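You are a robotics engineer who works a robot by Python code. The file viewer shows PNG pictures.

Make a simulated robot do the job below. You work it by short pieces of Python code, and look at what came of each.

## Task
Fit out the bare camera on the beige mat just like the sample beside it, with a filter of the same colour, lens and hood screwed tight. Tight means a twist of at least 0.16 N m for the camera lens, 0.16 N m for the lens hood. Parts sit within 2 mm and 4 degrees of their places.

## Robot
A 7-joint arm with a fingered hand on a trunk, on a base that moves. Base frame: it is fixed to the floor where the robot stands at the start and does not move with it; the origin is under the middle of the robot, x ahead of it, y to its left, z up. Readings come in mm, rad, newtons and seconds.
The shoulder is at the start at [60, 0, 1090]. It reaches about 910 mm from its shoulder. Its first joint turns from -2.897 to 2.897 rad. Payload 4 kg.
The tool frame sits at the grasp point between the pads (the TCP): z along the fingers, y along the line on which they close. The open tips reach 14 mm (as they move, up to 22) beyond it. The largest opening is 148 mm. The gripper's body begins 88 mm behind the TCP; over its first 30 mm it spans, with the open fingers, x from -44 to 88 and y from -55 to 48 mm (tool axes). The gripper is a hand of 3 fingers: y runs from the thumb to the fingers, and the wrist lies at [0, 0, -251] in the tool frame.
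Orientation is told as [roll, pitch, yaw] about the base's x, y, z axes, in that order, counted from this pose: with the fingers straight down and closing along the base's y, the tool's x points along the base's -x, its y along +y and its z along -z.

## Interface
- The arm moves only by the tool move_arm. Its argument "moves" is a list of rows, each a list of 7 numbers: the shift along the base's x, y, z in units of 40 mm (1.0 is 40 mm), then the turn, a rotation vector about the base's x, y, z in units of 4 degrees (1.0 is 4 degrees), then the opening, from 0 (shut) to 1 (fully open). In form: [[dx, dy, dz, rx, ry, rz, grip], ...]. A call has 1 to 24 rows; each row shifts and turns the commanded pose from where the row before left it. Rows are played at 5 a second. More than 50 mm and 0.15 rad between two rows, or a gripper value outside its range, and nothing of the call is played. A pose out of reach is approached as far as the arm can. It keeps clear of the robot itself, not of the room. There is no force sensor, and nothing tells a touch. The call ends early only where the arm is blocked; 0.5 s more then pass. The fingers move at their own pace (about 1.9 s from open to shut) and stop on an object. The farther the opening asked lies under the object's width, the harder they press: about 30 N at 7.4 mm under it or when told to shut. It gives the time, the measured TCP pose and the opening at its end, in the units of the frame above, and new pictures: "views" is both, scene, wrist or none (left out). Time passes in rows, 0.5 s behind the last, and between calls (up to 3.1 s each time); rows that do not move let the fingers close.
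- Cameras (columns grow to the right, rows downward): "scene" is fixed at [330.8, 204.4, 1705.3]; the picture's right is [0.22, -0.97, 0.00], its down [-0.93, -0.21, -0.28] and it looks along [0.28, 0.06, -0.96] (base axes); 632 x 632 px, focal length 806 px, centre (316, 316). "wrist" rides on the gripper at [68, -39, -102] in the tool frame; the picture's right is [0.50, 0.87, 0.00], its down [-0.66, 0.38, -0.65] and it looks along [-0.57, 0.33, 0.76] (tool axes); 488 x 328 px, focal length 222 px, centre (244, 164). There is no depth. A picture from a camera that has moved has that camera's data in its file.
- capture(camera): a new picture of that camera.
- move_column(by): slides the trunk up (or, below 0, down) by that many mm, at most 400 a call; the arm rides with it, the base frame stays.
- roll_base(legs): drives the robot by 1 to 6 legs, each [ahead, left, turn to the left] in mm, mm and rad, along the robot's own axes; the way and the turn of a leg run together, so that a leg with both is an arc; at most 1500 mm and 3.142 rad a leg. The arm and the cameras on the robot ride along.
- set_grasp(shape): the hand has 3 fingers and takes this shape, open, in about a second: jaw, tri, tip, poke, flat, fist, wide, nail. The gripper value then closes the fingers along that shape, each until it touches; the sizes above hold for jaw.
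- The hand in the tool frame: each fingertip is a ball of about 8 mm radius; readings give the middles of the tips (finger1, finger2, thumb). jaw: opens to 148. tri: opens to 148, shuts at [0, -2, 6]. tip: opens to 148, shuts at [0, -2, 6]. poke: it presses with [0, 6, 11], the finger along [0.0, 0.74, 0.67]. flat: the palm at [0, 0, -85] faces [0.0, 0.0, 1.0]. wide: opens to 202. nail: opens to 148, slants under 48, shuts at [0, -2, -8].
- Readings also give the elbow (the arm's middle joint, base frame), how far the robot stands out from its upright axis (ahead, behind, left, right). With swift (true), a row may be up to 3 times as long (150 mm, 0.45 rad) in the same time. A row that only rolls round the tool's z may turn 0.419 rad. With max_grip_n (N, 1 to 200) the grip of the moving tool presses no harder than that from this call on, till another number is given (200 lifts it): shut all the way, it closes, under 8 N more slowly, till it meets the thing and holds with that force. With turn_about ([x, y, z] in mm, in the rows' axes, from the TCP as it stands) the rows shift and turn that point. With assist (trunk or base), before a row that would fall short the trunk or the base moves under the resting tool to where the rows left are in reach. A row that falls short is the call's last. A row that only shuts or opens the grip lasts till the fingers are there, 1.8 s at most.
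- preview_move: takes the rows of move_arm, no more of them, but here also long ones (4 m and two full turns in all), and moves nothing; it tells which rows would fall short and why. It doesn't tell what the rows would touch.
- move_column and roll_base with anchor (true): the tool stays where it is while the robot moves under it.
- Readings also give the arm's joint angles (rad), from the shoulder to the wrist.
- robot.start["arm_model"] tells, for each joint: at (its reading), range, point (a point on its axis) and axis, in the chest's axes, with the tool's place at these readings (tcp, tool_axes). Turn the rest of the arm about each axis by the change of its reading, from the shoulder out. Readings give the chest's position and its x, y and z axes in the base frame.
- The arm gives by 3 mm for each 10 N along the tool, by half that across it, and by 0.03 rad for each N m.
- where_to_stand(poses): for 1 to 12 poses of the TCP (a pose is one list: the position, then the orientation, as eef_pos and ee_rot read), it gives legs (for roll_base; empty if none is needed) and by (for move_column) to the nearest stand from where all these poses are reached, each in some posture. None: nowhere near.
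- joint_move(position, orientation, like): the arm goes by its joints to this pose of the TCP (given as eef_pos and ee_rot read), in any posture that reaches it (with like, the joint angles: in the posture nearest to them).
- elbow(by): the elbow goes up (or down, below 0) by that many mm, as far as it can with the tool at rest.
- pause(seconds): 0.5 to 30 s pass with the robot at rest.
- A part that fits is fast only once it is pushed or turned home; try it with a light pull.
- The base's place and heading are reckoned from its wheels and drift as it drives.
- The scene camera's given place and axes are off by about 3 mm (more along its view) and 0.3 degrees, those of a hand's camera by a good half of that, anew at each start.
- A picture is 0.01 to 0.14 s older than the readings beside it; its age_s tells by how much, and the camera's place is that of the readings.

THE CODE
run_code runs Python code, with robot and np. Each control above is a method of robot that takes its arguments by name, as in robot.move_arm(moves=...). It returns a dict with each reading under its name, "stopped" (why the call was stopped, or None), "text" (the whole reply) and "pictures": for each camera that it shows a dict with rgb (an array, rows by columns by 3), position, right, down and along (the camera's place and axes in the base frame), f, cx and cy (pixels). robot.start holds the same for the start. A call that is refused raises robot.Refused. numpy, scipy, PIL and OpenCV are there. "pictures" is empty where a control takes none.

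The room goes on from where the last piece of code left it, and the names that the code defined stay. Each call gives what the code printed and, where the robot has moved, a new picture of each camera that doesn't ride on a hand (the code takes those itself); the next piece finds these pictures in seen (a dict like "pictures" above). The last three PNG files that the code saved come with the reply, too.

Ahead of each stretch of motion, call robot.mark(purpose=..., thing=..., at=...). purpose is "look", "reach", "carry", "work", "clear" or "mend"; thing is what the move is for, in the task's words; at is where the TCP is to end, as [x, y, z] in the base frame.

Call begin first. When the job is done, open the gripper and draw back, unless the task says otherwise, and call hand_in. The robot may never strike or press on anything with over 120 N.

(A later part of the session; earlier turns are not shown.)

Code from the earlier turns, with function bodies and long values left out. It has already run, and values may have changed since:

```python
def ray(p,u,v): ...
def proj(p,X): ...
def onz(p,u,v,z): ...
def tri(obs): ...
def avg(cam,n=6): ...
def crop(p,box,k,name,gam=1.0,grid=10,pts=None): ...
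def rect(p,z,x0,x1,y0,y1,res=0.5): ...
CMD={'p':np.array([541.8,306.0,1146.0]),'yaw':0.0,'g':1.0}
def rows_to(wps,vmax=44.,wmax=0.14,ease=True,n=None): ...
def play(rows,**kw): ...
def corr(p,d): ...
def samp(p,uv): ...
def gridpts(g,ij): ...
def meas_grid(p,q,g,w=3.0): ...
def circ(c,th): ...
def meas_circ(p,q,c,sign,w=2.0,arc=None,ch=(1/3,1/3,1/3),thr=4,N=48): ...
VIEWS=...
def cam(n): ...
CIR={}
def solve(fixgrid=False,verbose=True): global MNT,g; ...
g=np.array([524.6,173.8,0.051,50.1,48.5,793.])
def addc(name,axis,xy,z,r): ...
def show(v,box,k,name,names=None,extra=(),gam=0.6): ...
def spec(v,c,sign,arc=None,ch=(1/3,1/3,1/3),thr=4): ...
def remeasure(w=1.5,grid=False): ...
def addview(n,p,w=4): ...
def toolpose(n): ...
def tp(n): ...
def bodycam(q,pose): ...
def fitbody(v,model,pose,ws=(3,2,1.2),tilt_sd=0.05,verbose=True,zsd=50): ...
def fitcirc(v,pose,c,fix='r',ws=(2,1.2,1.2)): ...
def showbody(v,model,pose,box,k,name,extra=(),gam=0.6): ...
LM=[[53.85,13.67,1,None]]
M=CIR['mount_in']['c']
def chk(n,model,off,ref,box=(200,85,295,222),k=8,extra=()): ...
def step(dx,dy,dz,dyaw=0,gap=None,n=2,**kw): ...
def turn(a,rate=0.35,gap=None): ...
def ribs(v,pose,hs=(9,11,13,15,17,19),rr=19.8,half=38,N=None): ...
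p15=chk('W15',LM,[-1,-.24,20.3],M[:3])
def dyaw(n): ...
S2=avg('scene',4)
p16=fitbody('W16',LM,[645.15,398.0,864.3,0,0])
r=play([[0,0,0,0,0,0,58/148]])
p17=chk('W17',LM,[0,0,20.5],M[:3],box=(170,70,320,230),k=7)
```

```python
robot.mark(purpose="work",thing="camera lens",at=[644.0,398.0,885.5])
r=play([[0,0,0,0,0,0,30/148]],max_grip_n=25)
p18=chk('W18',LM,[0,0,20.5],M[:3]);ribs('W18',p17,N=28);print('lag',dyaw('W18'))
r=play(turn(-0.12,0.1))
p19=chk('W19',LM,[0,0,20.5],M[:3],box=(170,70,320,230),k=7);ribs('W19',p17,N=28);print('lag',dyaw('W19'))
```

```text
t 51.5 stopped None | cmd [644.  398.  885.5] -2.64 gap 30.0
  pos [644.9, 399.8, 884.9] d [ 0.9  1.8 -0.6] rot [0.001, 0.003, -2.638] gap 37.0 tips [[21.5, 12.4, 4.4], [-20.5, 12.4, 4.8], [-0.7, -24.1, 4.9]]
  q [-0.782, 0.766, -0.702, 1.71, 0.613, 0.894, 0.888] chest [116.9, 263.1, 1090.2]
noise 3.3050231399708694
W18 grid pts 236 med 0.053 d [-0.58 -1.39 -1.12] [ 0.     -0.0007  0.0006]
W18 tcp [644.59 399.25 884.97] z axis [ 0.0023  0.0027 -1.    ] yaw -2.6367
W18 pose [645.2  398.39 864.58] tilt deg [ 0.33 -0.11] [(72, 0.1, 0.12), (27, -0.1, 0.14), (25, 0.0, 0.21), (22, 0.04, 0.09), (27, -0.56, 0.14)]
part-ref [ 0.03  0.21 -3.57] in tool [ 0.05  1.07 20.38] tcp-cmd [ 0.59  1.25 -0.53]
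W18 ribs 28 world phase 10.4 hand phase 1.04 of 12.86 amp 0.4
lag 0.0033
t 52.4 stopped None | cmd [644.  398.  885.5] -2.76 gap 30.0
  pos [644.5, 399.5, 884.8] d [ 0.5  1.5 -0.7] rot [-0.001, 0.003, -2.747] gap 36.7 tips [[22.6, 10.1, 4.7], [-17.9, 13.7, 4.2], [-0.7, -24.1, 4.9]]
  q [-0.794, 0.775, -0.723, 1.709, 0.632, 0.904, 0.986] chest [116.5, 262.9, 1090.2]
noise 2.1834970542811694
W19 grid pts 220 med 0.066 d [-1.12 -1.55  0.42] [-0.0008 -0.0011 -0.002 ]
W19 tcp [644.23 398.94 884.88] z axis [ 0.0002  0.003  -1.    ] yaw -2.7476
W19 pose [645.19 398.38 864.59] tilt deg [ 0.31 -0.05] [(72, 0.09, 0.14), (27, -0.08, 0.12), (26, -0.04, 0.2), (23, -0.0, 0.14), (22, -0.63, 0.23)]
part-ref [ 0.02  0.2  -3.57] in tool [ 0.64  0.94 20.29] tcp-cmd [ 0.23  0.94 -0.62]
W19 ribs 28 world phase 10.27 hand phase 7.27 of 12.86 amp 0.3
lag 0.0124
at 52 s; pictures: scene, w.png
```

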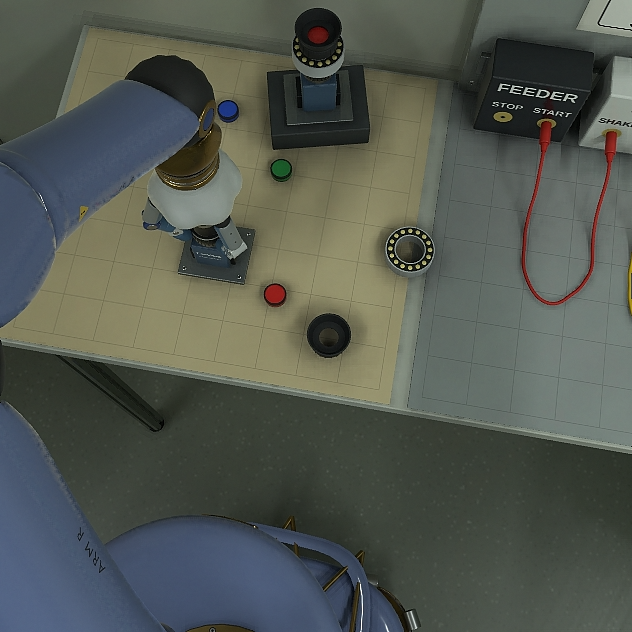

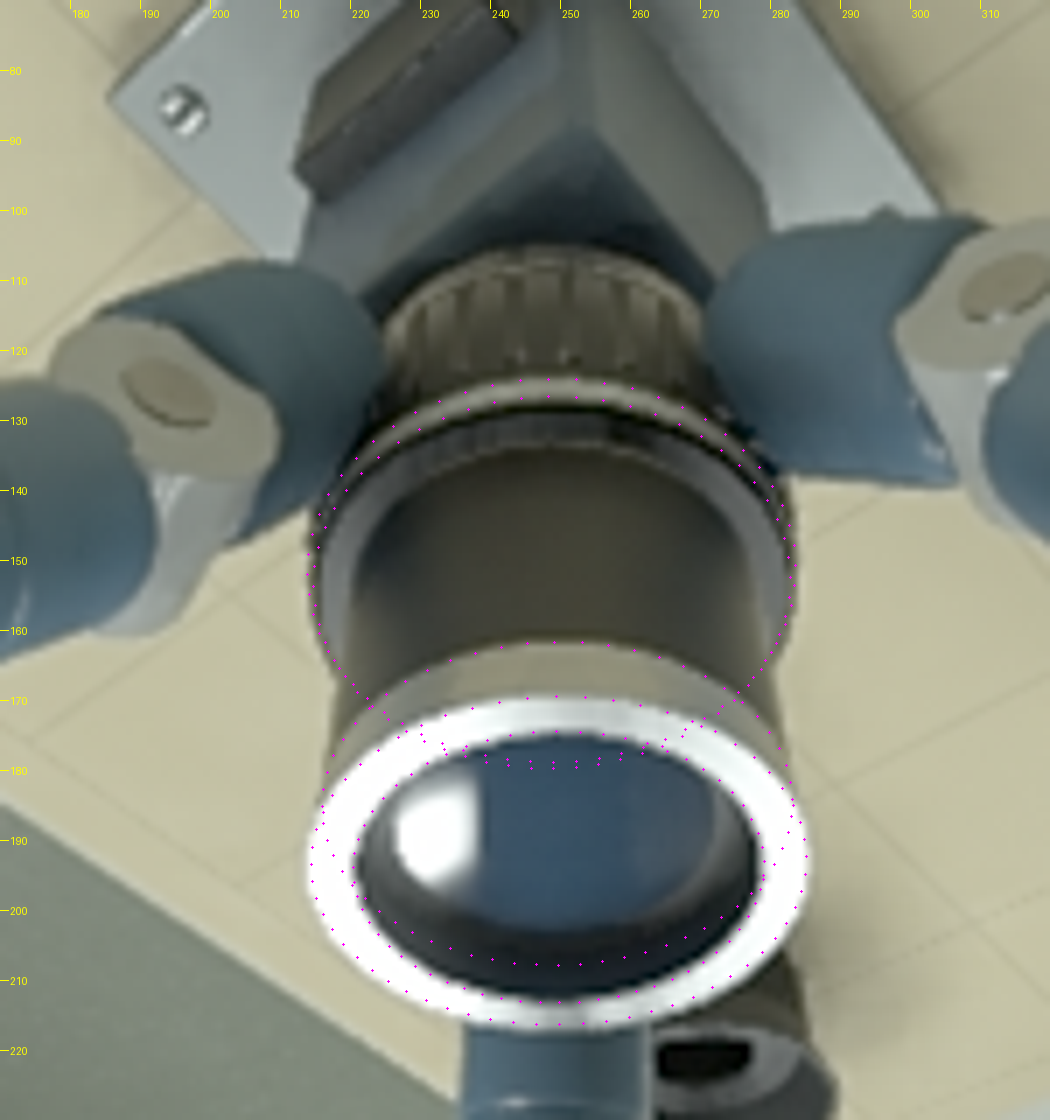

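```python
robot.mark(purpose="clear",thing="camera lens",at=[644.0,398.0,885.5])
r=play([[0,0,0,0,0,0,62/148]])
p20=chk('W20',LM,[0,0,20.5],M[:3]);ribs('W20',p17,N=28);print('lag',dyaw('W20'))
# ring light: bore and LED phase
Rg=CIR['ring_bo']['c'];ringpose=[Rg[0],Rg[1],g[5],0,0]
for v in ('W3','W2','S0'):
    fitcirc(v,ringpose,[17,17.1,1,(180,90) if v!='S0' else None],'h')
def ledphase(v,c,arc=None,N=16):
    p=VIEWS[v]['p'];q=cam(v);a0=np.arctan2(q['position'][1]-c[1],q['position'][0]-c[0])
    th=a0+np.linspace(-1,1,400,endpoint=False)*(np.pi if arc is None else np.radians(arc))
    y=samp(p,proj(q,circ(c,th)))[:,0];y=y-y.mean()
    if arc: y=y*np.hanning(400)
    z=(y*np.exp(1j*N*th)).sum();return np.degrees(np.angle(z)/N)%(360/N),abs(z)/200
print('ring LED phase',ledphase('S0',[Rg[0],Rg[1],817.5,23.2]),ledphase('W1',[Rg[0],Rg[1],817.5,23.2]))
print('sample LED phase',ledphase('S0',[854.5,320.3,941.5,23.2],80),ledphase('W1',[854.5,320.3,941.5,23.2],80))
a=onz(cam('S0'),287,124.5,840.5);b=onz(cam('S0'),353,120,840.5);print('sample plate dir',np.degrees(np.arctan2(*(a-b)[1::-1])))
a=onz(cam('S0'),178,272,805);b=onz(cam('S0'),244,282.8,805);print('bare plate dir',np.degrees(np.arctan2(*(a-b)[1::-1])))
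```

```text
t 53.9 stopped None | cmd [644.  398.  885.5] -2.76 gap 62.0
  pos [645.0, 399.2, 885.5] d [1.  1.2 0. ] rot [-0.003, 0.0, -2.756] gap 63.3 tips [[34.0, 19.1, 6.9], [-34.5, 20.1, 4.6], [-0.4, -39.1, 4.3]]
  q [-0.796, 0.777, -0.726, 1.705, 0.634, 0.908, 0.995] chest [116.8, 263.0, 1090.2]
noise 1.2038278735395211
W20 grid pts 223 med 0.067 d [-0.61 -1.28 -0.55] [ 0.0002 -0.0004 -0.0003]
W20 tcp [645.34 399.31 885.68] z axis [ 0.0003  0.003  -1.    ] yaw -2.7569
W20 pose [645.25 398.33 864.59] tilt deg [ 0.27 -0.11] [(72, 0.07, 0.12), (27, -0.12, 0.14), (26, 0.01, 0.1), (23, 0.01, 0.08), (21, -0.67, 0.18)]
part-ref [ 0.09  0.16 -3.56] in tool [-0.48  0.93 21.09] tcp-cmd [1.34 1.31 0.18]
W20 ribs 28 world phase 10.09 hand phase 8.09 of 12.86 amp 0.5
lag 0.0031
circle [17.   17.06] 21 0.15
circle [17.  17.1] 10 0.06
circle [17.   16.96] 72 0.09
ring LED phase (np.float64(10.120759179050392), np.float64(93.9345021419688)) (np.float64(10.301855588753382), np.float64(77.41951568944515))
sample LED phase (np.float64(16.151342215605084), np.float64(30.204604957540308)) (np.float64(16.416062734612666), np.float64(29.593017933566554))
sample plate dir 106.7778846524668
bare plate dir 92.6476080581132
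at 54 s; pictures: scene, w.png
```

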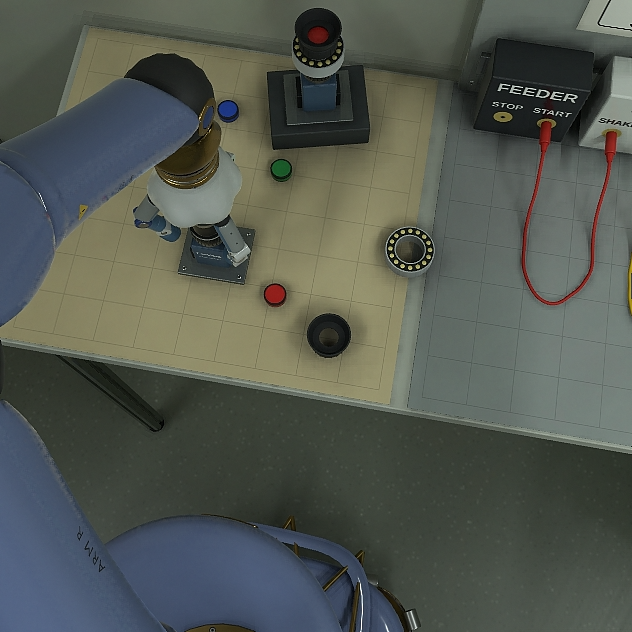

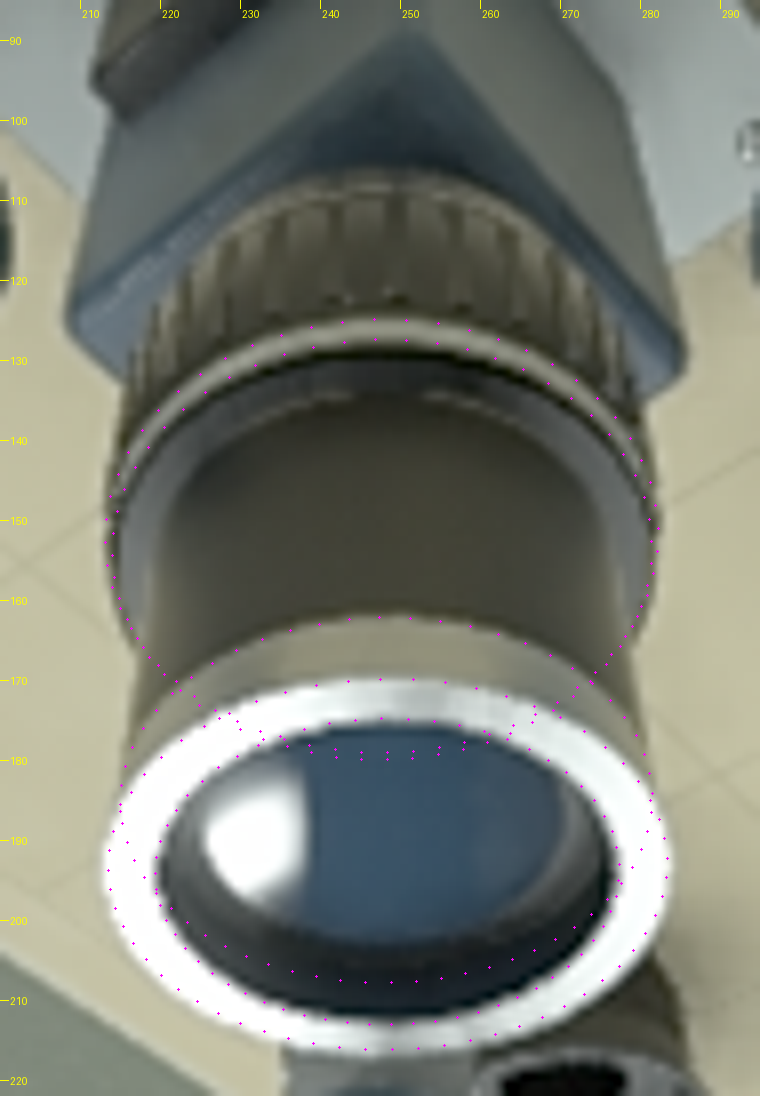

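```python
robot.mark(purpose="reach",thing="ring light",at=[692,174,816.5])
rows=rows_to([(644.5,397,925,-2.68,72),(650,380,950,-2.55,80),(682,225,905,-1.85,82),(692,178,855,-1.55,82),(692,174,816.5,-1.45,80)],vmax=40)
print(len(rows),robot.preview_move(moves=rows)['text'])
P=CMD['p']+np.cumsum(np.array(rows)[:,:3],0)*40;print(np.round(P))
r=play(rows)
RM=[[17.05,27.62,1,None],[17.0,18.55,-1,None],[16.62,29.12,-1,(180,100),(0,0,1)],[17,17.06,1,(180,80)]]
p21=chk('W21',RM,[0,0,17],np.array(ringpose[:3]),box=(140,60,350,240),k=6)
```

```text
13 every row is in reach
fingertips at the last pose, as now bent (base frame): [[707.0, 211.0, 809.0], [716.0, 144.0, 810.0], [653.0, 170.0, 810.0]]
[[644. 398. 898.]
 [644. 397. 925.]
 [650. 381. 949.]
 [655. 353. 942.]
 [661. 326. 934.]
 [667. 298. 926.]
 [673. 270. 918.]
 [678. 242. 910.]
 [684. 218. 897.]
 [688. 198. 876.]
 [692. 178. 855.]
 [692. 175. 829.]
 [692. 174. 816.]]
t 57.0 stopped None | cmd [692.  174.  816.5] -1.45 gap 80.0
  pos [690.1, 173.9, 817.0] d [-1.9 -0.1  0.5] rot [0.001, 0.0, -1.442] gap 80.6 tips [[42.1, 23.6, 5.6], [-42.5, 23.9, 6.1], [0.4, -48.4, 5.6]]
  q [-0.099, 0.895, -0.401, 1.559, 0.449, 0.78, -0.616] chest [116.5, 263.0, 1089.8]
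noise 1.9553835604139183
W21 grid pts 64 med 0.069 d [-1.17 -1.42 -0.57] [-0.0006  0.0015  0.001 ]
W21 tcp [688.56 173.04 817.04] z axis [ 0.0014  0.0004 -1.    ] yaw -1.443
W21 pose [692.11 173.91 798.92] tilt deg [-0.14 -0.18] [(72, 0.02, 0.15), (72, -0.01, 0.1), (41, -0.15, 0.18), (32, 0.18, 0.11)]
part-ref [ 0.12 -0.11 -0.47] in tool [ 0.41  3.6  18.13] tcp-cmd [-3.44 -0.96  0.54]
at 57 s; pictures: scene, w.png
```

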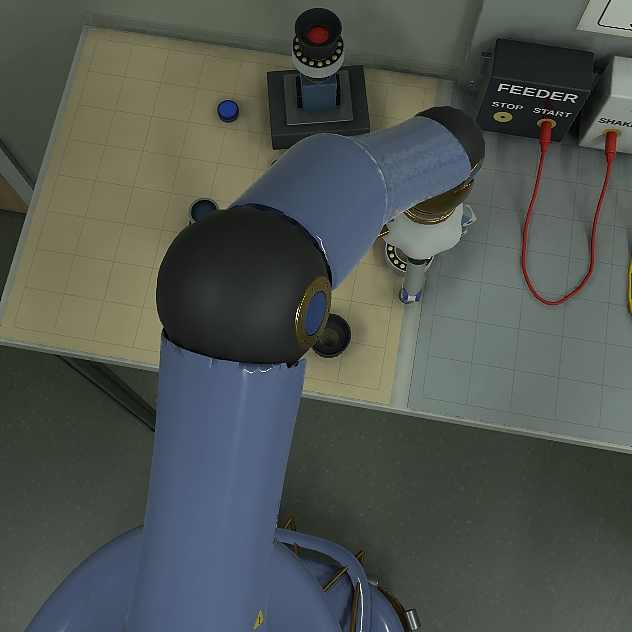

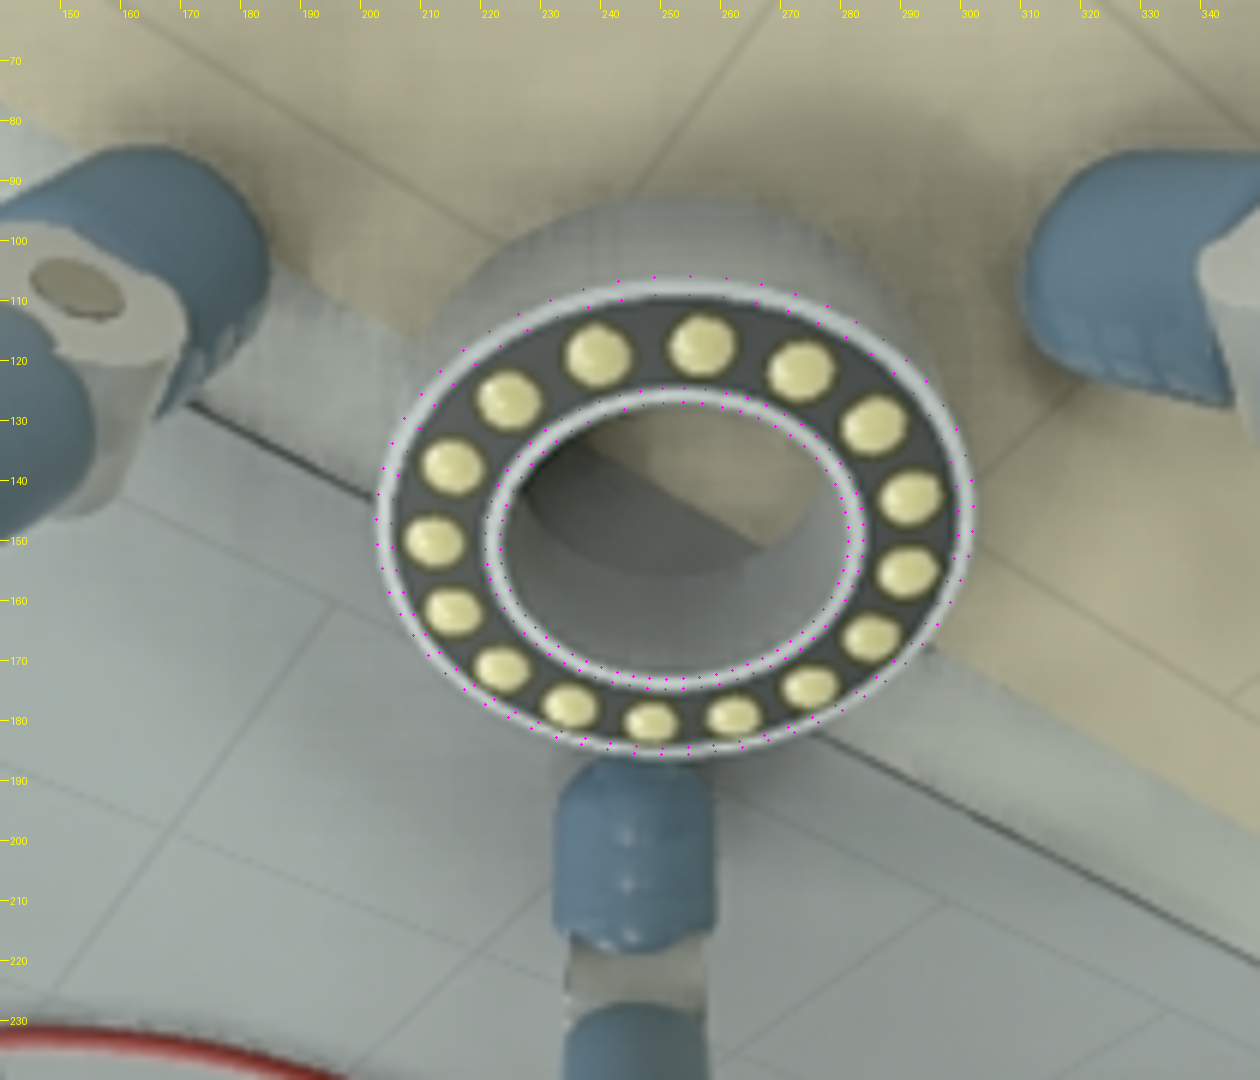

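```python
rows=rows_to([(695.2,174.8,816.0,-1.45,68)],n=2)+[[0,0,0,0,0,0,48/148]]
r=play(rows,max_grip_n=12)
p22=chk('W22',RM,[0,0,17.5],np.array(ringpose[:3]),box=(140,60,350,240),k=6)
print('LED',ledphase('W22',[p22[0],p22[1],p22[2]+18,23.2]))
```

```text
t 58.4 stopped None | cmd [695.2 174.8 816. ] -1.45 gap 48.0
  pos [694.5, 176.1, 816.5] d [-0.7  1.3  0.5] rot [0.001, 0.0, -1.442] gap 55.9 tips [[28.2, 16.9, 5.9], [-29.7, 16.8, 4.5], [0.1, -34.9, 4.5]]
  q [-0.099, 0.906, -0.401, 1.539, 0.45, 0.787, -0.609] chest [116.7, 262.9, 1089.7]
noise 1.2603382767517886
W22 grid pts 73 med 0.056 d [ 0.16 -1.25 -0.81] [0.001  0.0013 0.0012]
W22 tcp [692.93 174.79 816.21] z axis [ 0.0022  0.0013 -1.    ] yaw -1.4423
W22 pose [692.75 173.82 798.97] tilt deg [-0.14 -0.2 ] [(72, 0.02, 0.16), (72, 0.02, 0.11), (40, -0.18, 0.14), (33, 0.22, 0.12)]
part-ref [ 0.76 -0.2  -0.42] in tool [-0.95 -0.34 17.24] tcp-cmd [-2.27 -0.01  0.21]
LED (np.float64(10.278526301058136), np.float64(81.40477077219455))
at 58 s; pictures: scene, w.png
```

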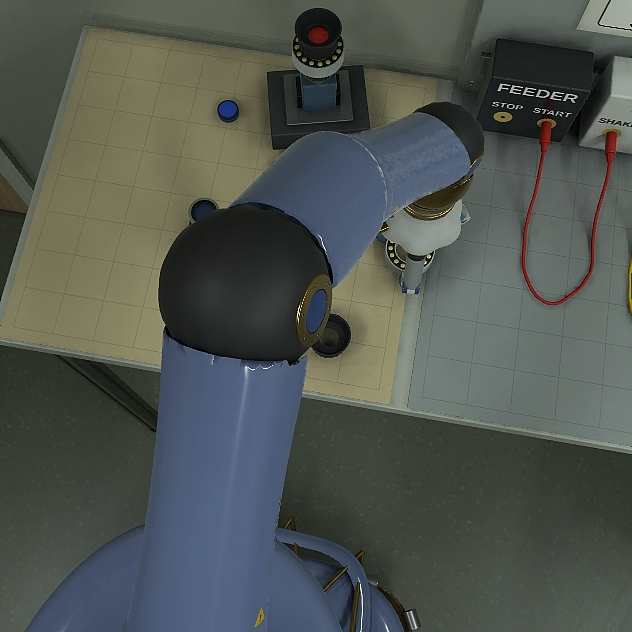

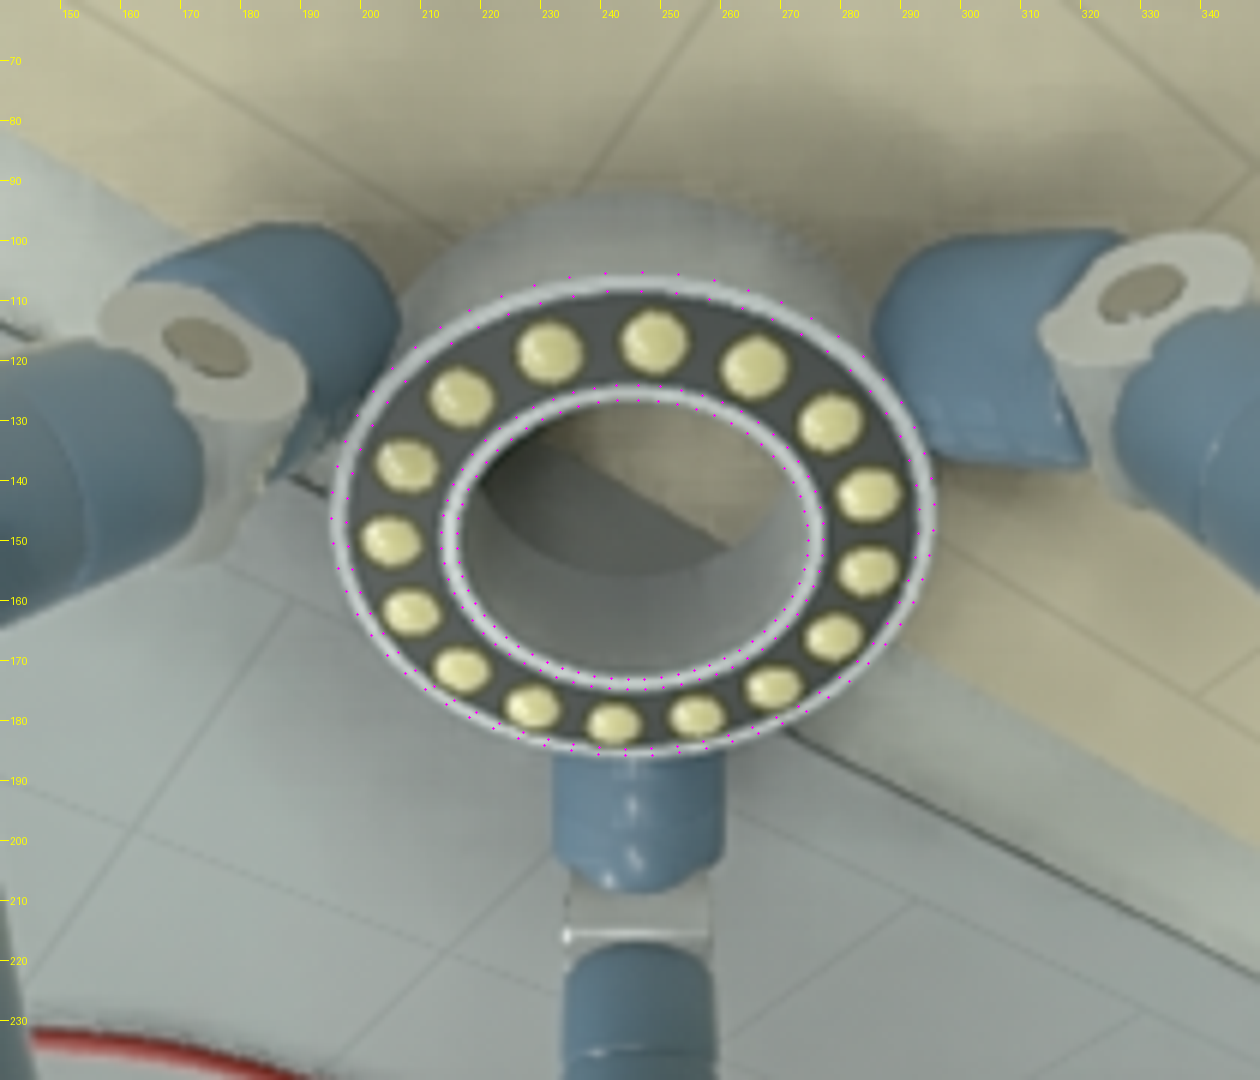

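```python
robot.mark(purpose="carry",thing="ring light",at=[643.9,398.6,943])
rows=rows_to([(694,178,850,-1.45,48),(680,240,925,-1.37,48),(660,330,960,-1.27,48),(646,388,958,-1.21,48),(643.9,398.6,943,-1.2,48)],vmax=38)
print(len(rows),robot.preview_move(moves=rows)['text'])
P=CMD['p']+np.cumsum(np.array(rows)[:,:3],0)*40;print(np.round(P))
r=play(rows)
LT=np.array([645.15,398.15,918.4])
p23=chk('W23',RM,[-.95,-.34,17.2],LT,box=(160,60,330,220),k=8,extra=[[*LT,13.67],[*LT,16.46]])
```

```text
11 every row is in reach
fingertips at the last pose, as now bent (base frame): [[650.0, 432.0, 937.0], [671.0, 379.0, 937.0], [612.0, 387.0, 937.0]]
[[695. 176. 828.]
 [694. 180. 852.]
 [689. 201. 878.]
 [684. 222. 903.]
 [679. 245. 927.]
 [672. 276. 939.]
 [665. 306. 951.]
 [658. 337. 960.]
 [650. 370. 959.]
 [645. 392. 953.]
 [644. 399. 943.]]
t 61.1 stopped None | cmd [643.9 398.6 943. ] -1.2 gap 48.0
  pos [641.9, 399.0, 942.2] d [-2.   0.4 -0.8] rot [0.0, 0.0, -1.195] gap 54.7 tips [[27.6, 15.9, 5.5], [-29.7, 16.8, 4.5], [0.9, -35.1, 6.3]]
  q [-0.578, 0.572, -0.403, 1.679, 0.265, 0.944, -0.297] chest [117.6, 261.9, 1089.3]
noise 7.179176047531094
W23 grid pts 292 med 0.06 d [-0.4  -0.23 -1.05] [-0.0004 -0.0001 -0.0005]
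W23 tcp [641.06 397.16 942.97] z axis [-0.0015 -0.0004 -1.    ] yaw -1.1958
W23 pose [641.17 396.31 925.47] tilt deg [-0.06 -0.54] [(72, 0.02, 0.13), (72, -0.03, 0.1), (41, -0.21, 0.31), (32, 0.16, 0.09)]
part-ref [-3.98 -1.84  7.07] in tool [-0.84 -0.19 17.5 ] tcp-cmd [-2.84 -1.44 -0.03]
at 61 s; pictures: scene, w.png
```

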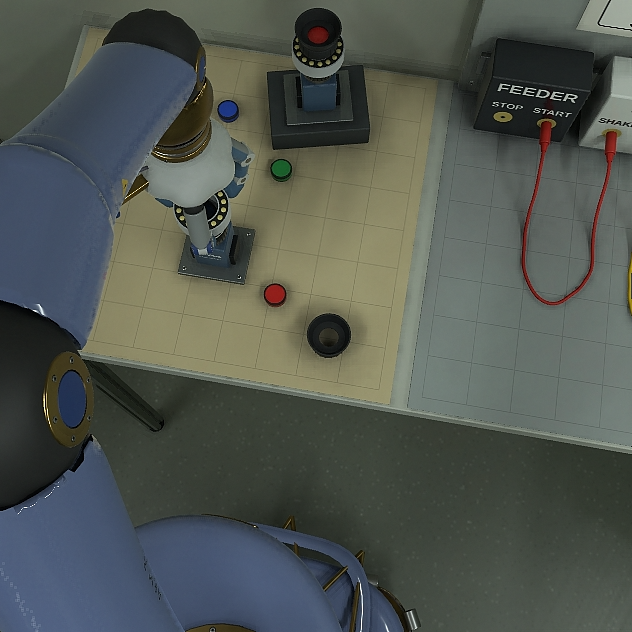

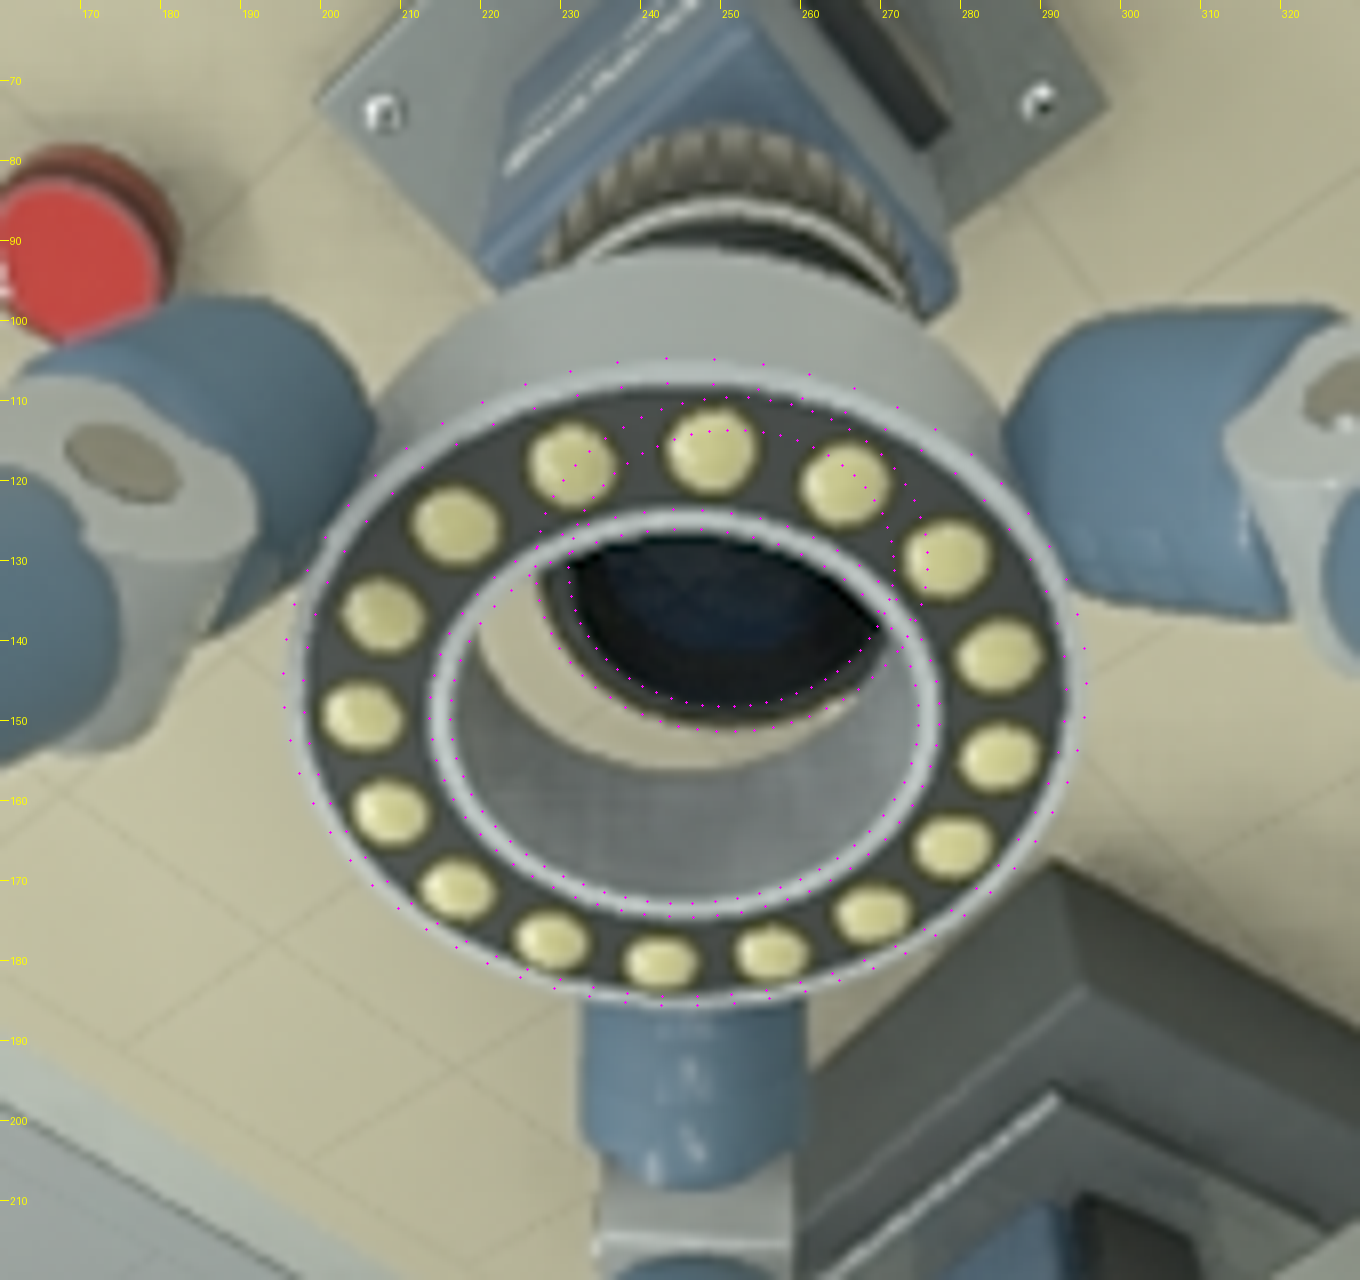

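```python
robot.mark(purpose="carry",thing="ring light",at=[647.8,400.4,938.3])
r=step(3.9,1.8,-4.7,n=3)
p24=chk('W24',RM,[-.95,-.34,17.4],LT,box=(160,60,330,220),k=8,extra=[[*LT,13.67],[*LT,16.46]])
```

```text
t 62.1 stopped None | cmd [647.8 400.4 938.3] -1.2 gap 48.0
  pos [647.4, 400.5, 936.1] d [-0.4  0.1 -2.2] rot [-0.002, 0.002, -1.197] gap 54.0 tips [[28.5, 16.5, 5.0], [-29.6, 16.2, 5.1], [0.9, -35.1, 6.3]]
  q [-0.571, 0.599, -0.396, 1.655, 0.272, 0.944, -0.297] chest [117.7, 262.0, 1089.3]
noise 3.073034900467917
W24 grid pts 297 med 0.053 d [ 0.51 -1.61 -1.58] [0.     0.0006 0.0002]
W24 tcp [647.11 400.1  937.16] z axis [-0.0028  0.0003 -1.    ] yaw -1.196
W24 pose [647.25 398.64 919.3 ] tilt deg [-0.18 -0.  ] [(72, 0.02, 0.15), (72, -0.03, 0.1), (41, -0.2, 0.3), (32, 0.16, 0.1)]
part-ref [2.1  0.49 0.9 ] in tool [-1.43 -0.36 17.85] tcp-cmd [-0.69 -0.3  -1.14]
at 62 s; pictures: scene, w.png
```

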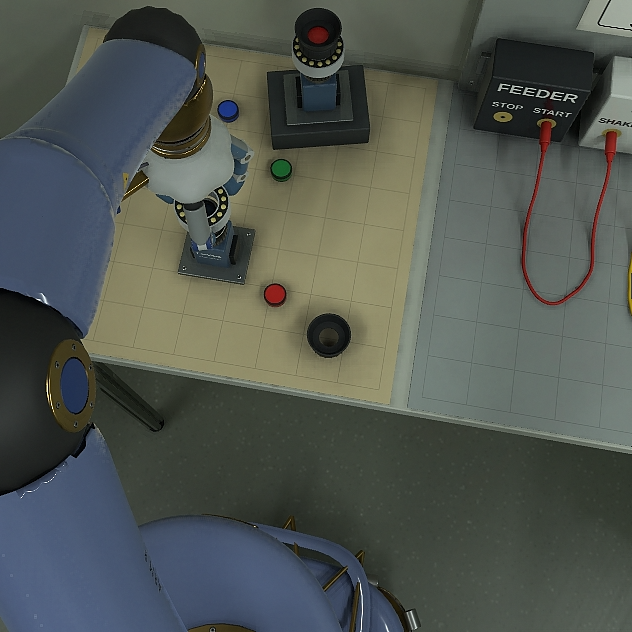

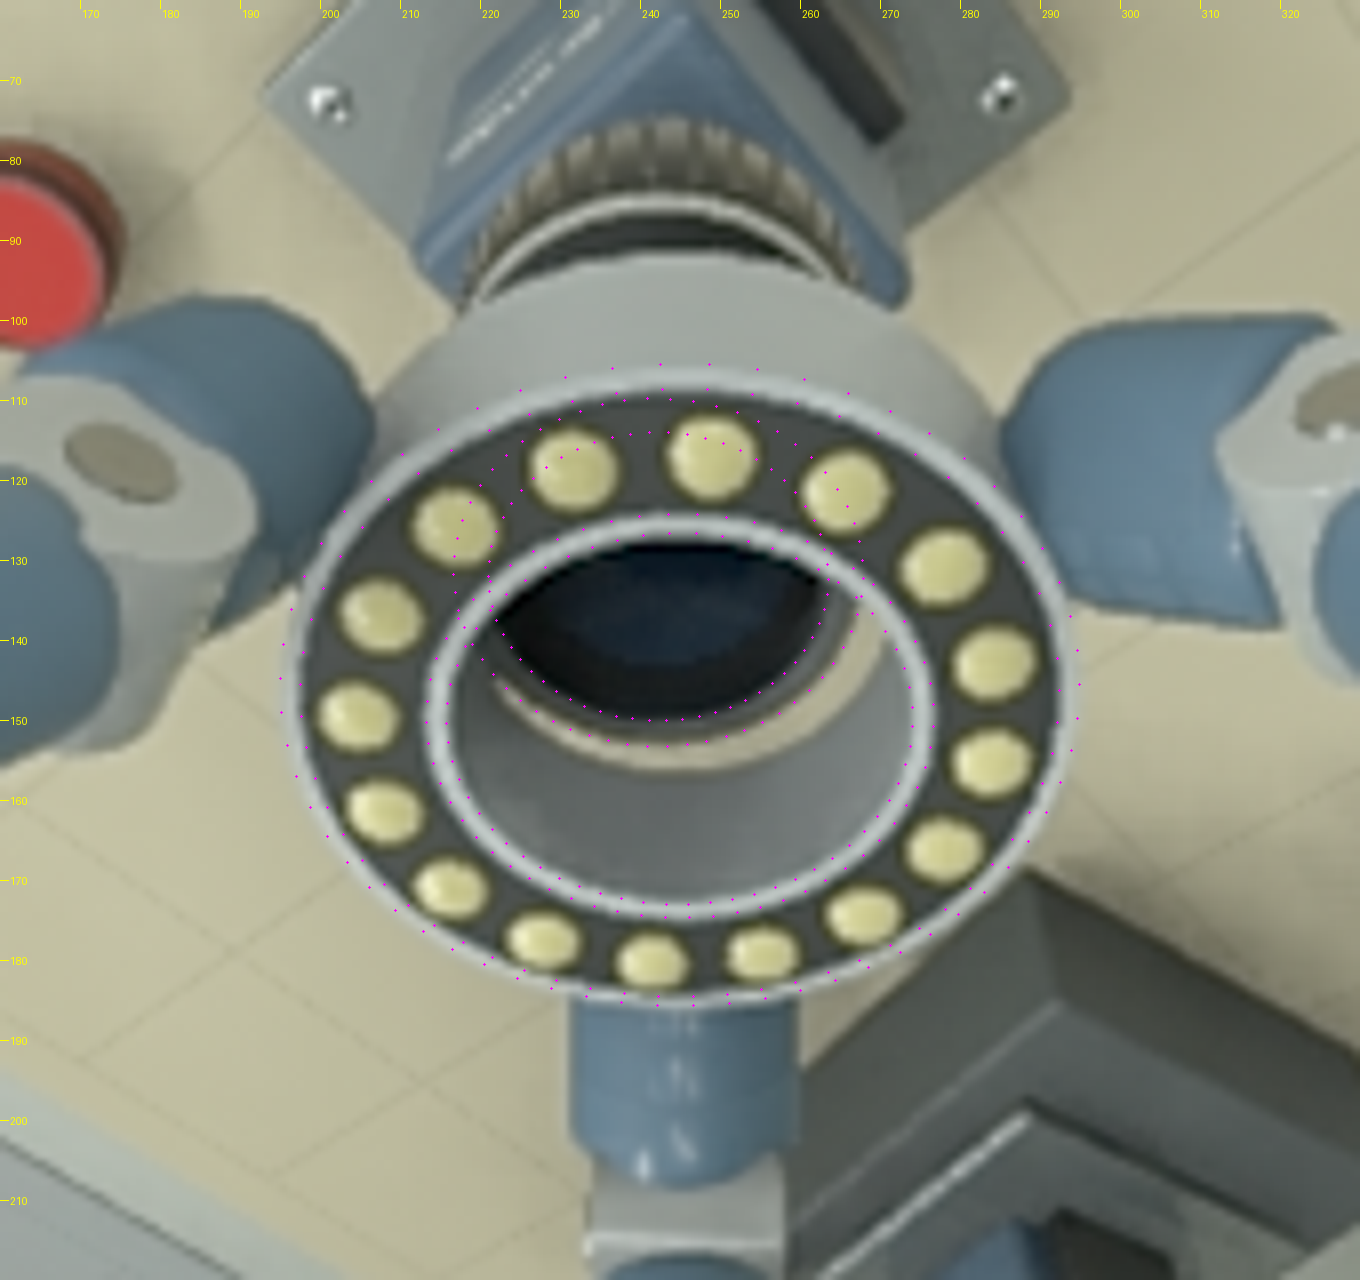

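```python
r=step(-1.8,-0.4,0.0,n=2)
p25=chk('W25',RM,[-1.4,-.34,17.8],LT,box=(160,60,330,220),k=8,extra=[[*LT,13.67],[*LT,16.46]])
```

```text
t 62.9 stopped None | cmd [646.  400.  938.3] -1.2 gap 48.0
  pos [645.4, 401.5, 937.5] d [-0.6  1.5 -0.8] rot [0.0, 0.002, -1.195] gap 54.3 tips [[27.8, 15.5, 4.7], [-29.6, 16.2, 5.1], [0.9, -35.1, 6.3]]
  q [-0.574, 0.593, -0.396, 1.662, 0.272, 0.942, -0.295] chest [117.6, 262.0, 1089.3]
noise 1.5784738005966177
W25 grid pts 299 med 0.048 d [ 0.   -1.73  0.09] [0.0006 0.0006 0.0007]
W25 tcp [645.65 400.73 938.19] z axis [-0.0013  0.0006 -1.    ] yaw -1.1956
W25 pose [645.73 399.49 920.45] tilt deg [ 0.12 -0.1 ] [(72, 0.02, 0.14), (72, -0.01, 0.11), (41, -0.24, 0.34), (32, 0.17, 0.07)]
part-ref [0.58 1.34 2.05] in tool [-1.2  -0.36 17.74] tcp-cmd [-0.35  0.73 -0.11]
at 63 s; pictures: scene, w.png
```

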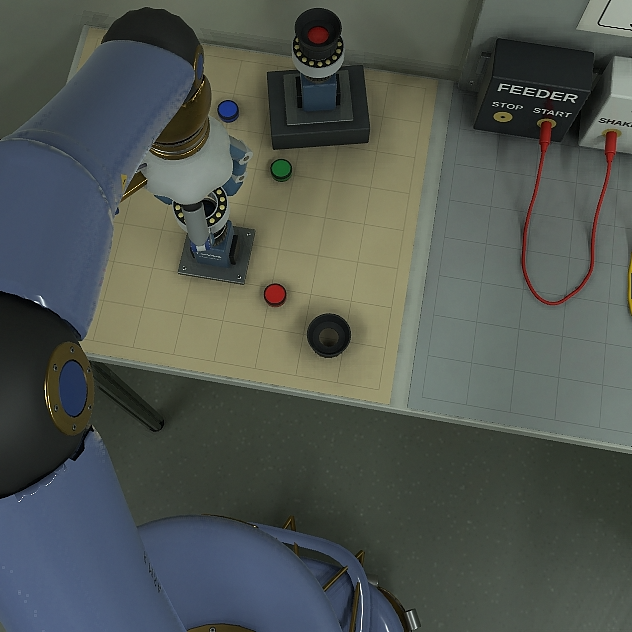

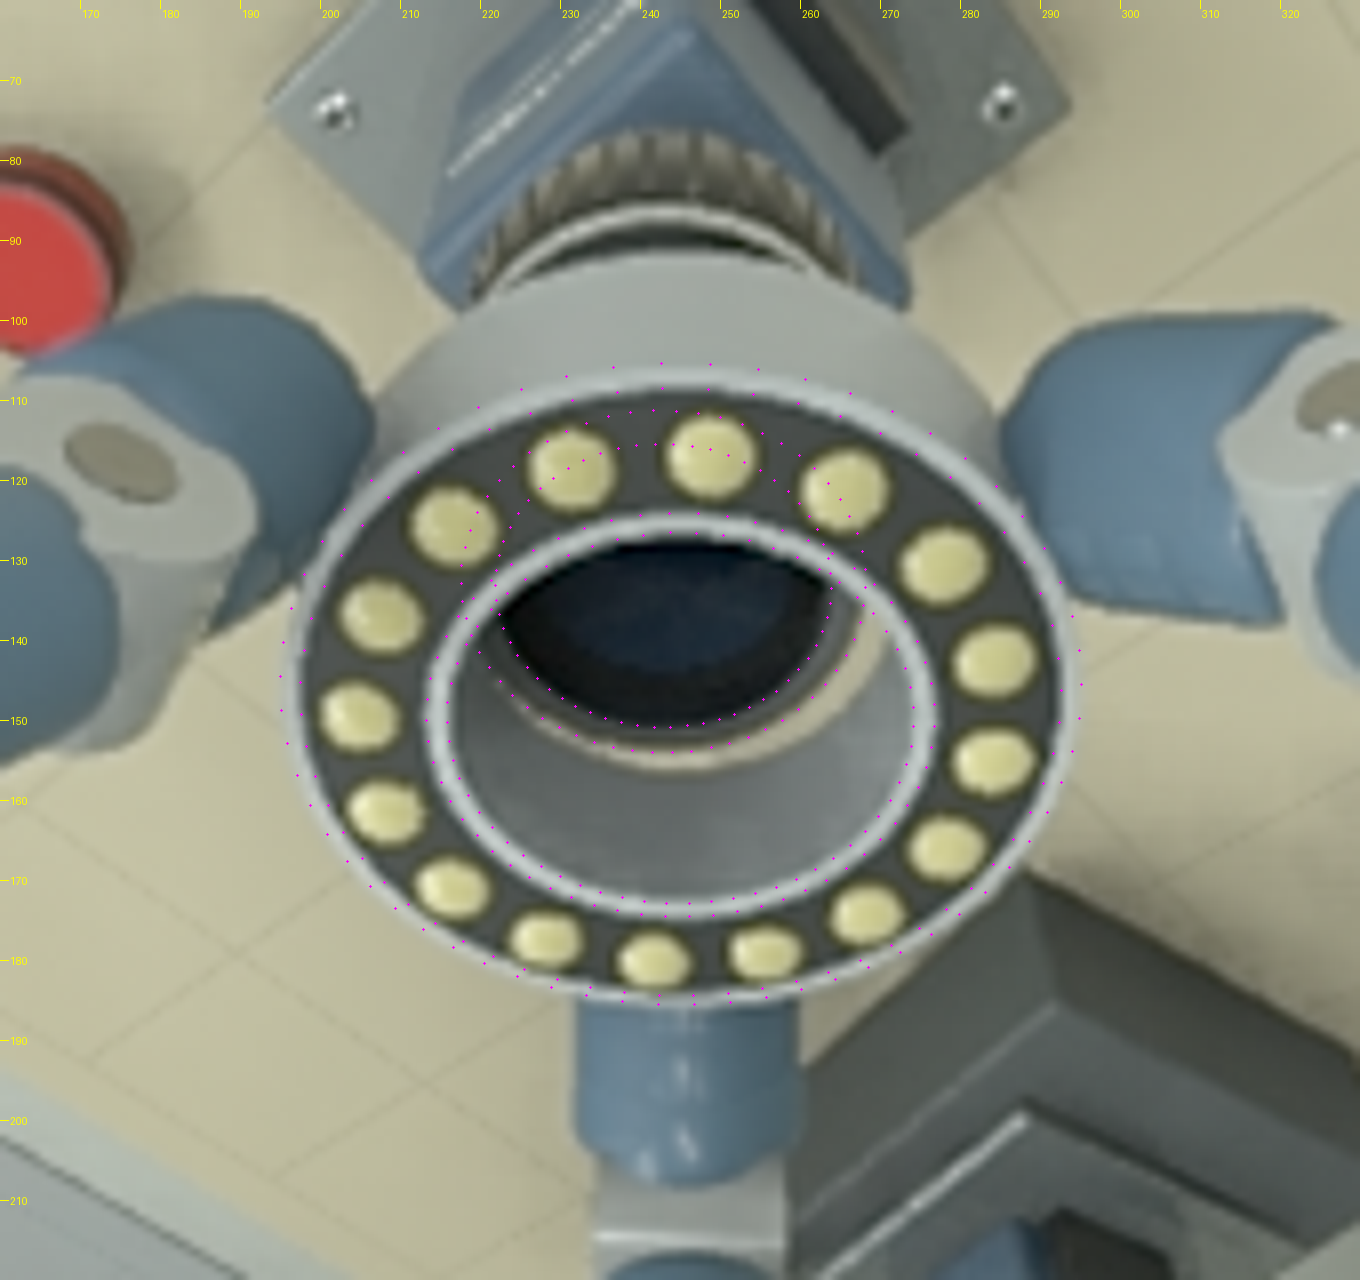

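```python
rows=rows_to([(645.6,399.0,937.6,-1.2,48),(645.6,399.0,933.0,-1.2,48)],vmax=2,n=4)
r=play(rows)
p26=chk('W26',RM,[-1.3,-.34,17.8],LT,box=(160,60,330,220),k=8,extra=[[*LT,13.67],[*LT,16.46]])
```

```text
t 64.2 stopped None | cmd [645.6 399.  933. ] -1.2 gap 48.0
  pos [646.5, 400.7, 932.3] d [ 0.9  1.7 -0.7] rot [0.0, 0.002, -1.195] gap 54.3 tips [[27.8, 15.5, 4.7], [-29.6, 16.2, 5.1], [0.9, -35.1, 6.3]]
  q [-0.569, 0.6, -0.393, 1.667, 0.274, 0.93, -0.3] chest [117.6, 262.0, 1089.3]
noise 1.504042994633235
W26 grid pts 298 med 0.055 d [ 0.15  0.04 -1.82] [ 0.0005 -0.0009  0.0001]
W26 tcp [645.38 399.87 932.98] z axis [-0.0015  0.0005 -1.    ] yaw -1.1958
W26 pose [645.43 398.62 915.25] tilt deg [ 0.12 -0.08] [(72, 0.02, 0.14), (72, -0.02, 0.11), (41, -0.17, 0.32), (32, 0.19, 0.08)]
part-ref [ 0.28  0.47 -3.15] in tool [-1.19 -0.38 17.73] tcp-cmd [-0.22  0.87 -0.02]
at 64 s; pictures: scene, w.png
```

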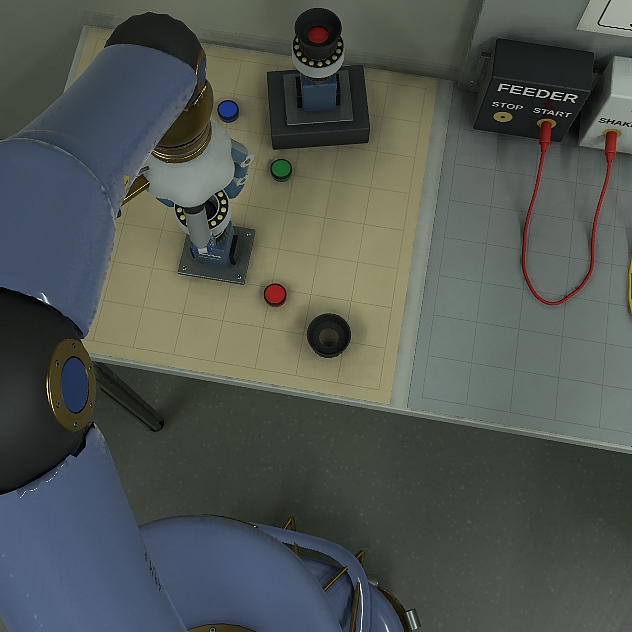

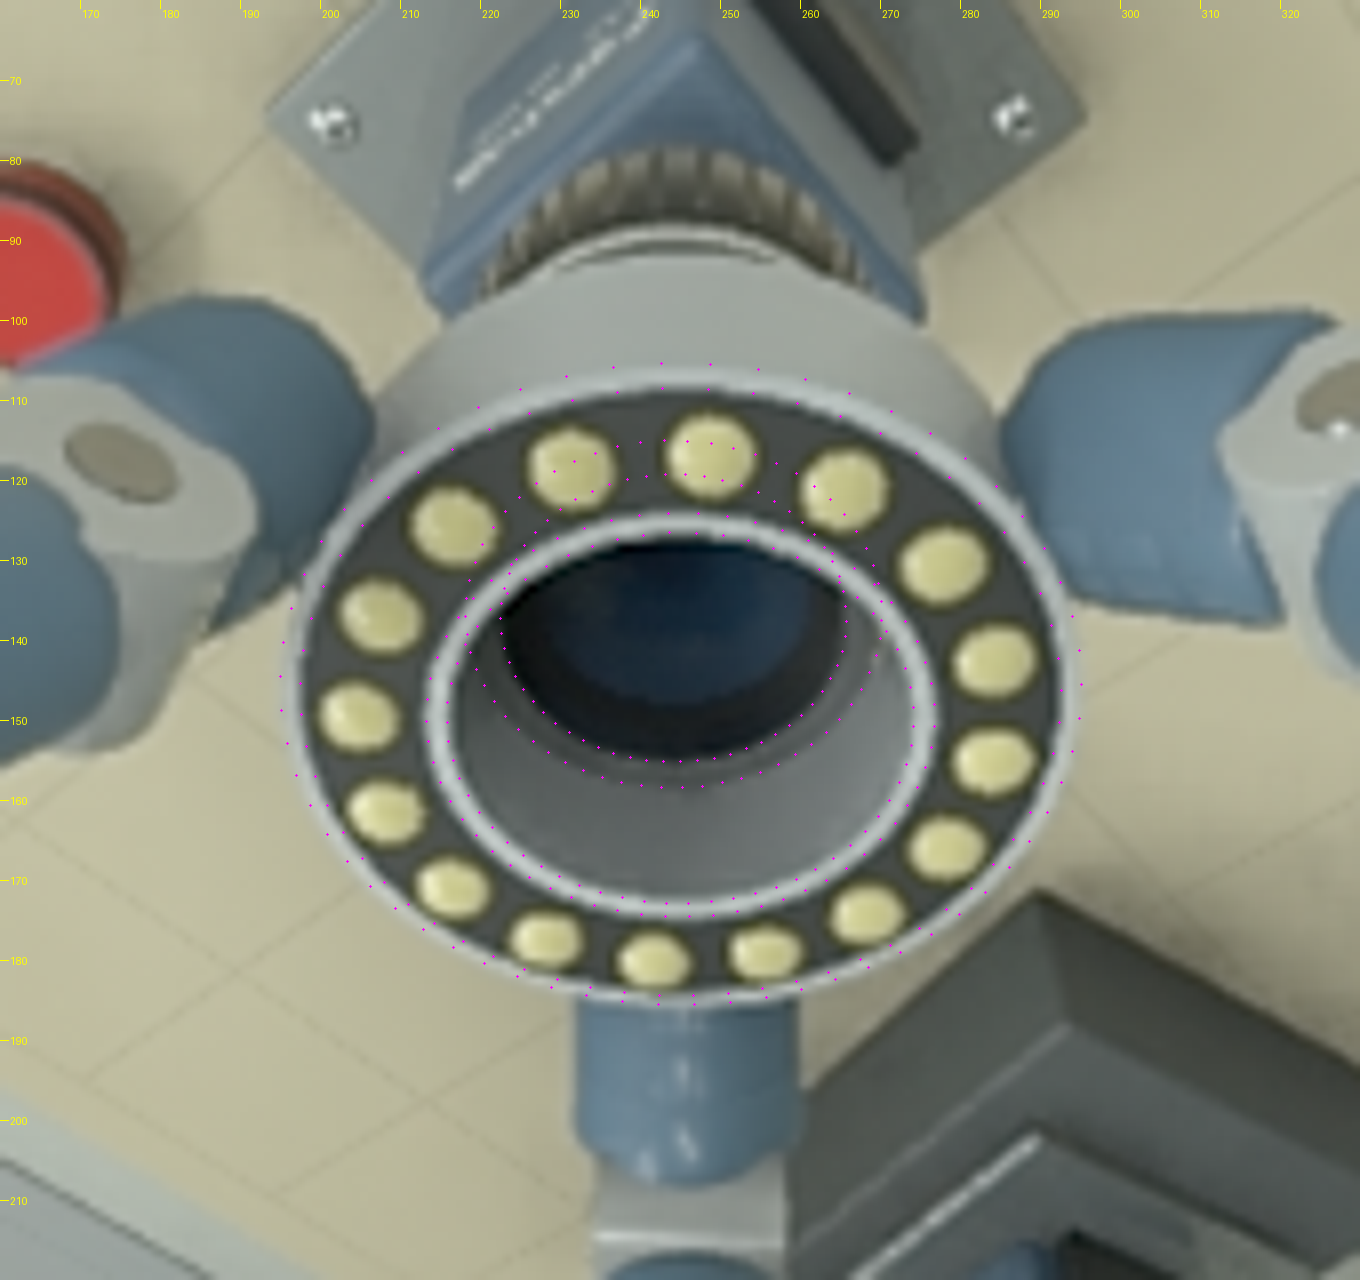

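```python
robot.mark(purpose="carry",thing="ring light",at=[645.3,398.6,905])
rows=rows_to([(645.3,398.6,905.0,-1.2,48)],vmax=5)
r=play(rows)
p27=chk('W27',RM,[-1.3,-.34,17.3],np.array([645.15,398.15,864.55]),box=(160,60,330,220),k=8,extra=[[*LT,13.67],[*LT,16.46]])
print('LED',ledphase('W27',[p27[0],p27[1],p27[2]+18,23.2],100))
```

```text
t 66.0 stopped None | cmd [645.3 398.6 905. ] -1.2 gap 48.0
  pos [645.9, 399.5, 906.0] d [0.6 0.9 1. ] rot [0.0, 0.0, -1.195] gap 54.3 tips [[27.8, 15.5, 4.7], [-28.8, 17.4, 5.0], [0.6, -34.4, 4.6]]
  q [-0.555, 0.641, -0.375, 1.688, 0.291, 0.869, -0.314] chest [117.1, 261.9, 1089.4]
noise 1.1639433814472635
W27 grid pts 304 med 0.051 d [-0.42 -1.03 -1.14] [-0.0002  0.0002 -0.0013]
W27 tcp [644.99 398.46 907.46] z axis [-0.      0.0006 -1.    ] yaw -1.1958
W27 pose [644.82 397.39 890.52] tilt deg [-0.15 -0.29] [(72, 0.05, 0.15), (58, 0.01, 0.42), (39, -0.11, 0.38), (7, -0.12, 0.5)]
part-ref [-0.33 -0.76 25.97] in tool [-0.94 -0.55 16.94] tcp-cmd [-0.31 -0.14  2.46]
LED (np.float64(3.103968119904567), np.float64(33.83526542478339))
at 66 s; pictures: scene, w.png
```

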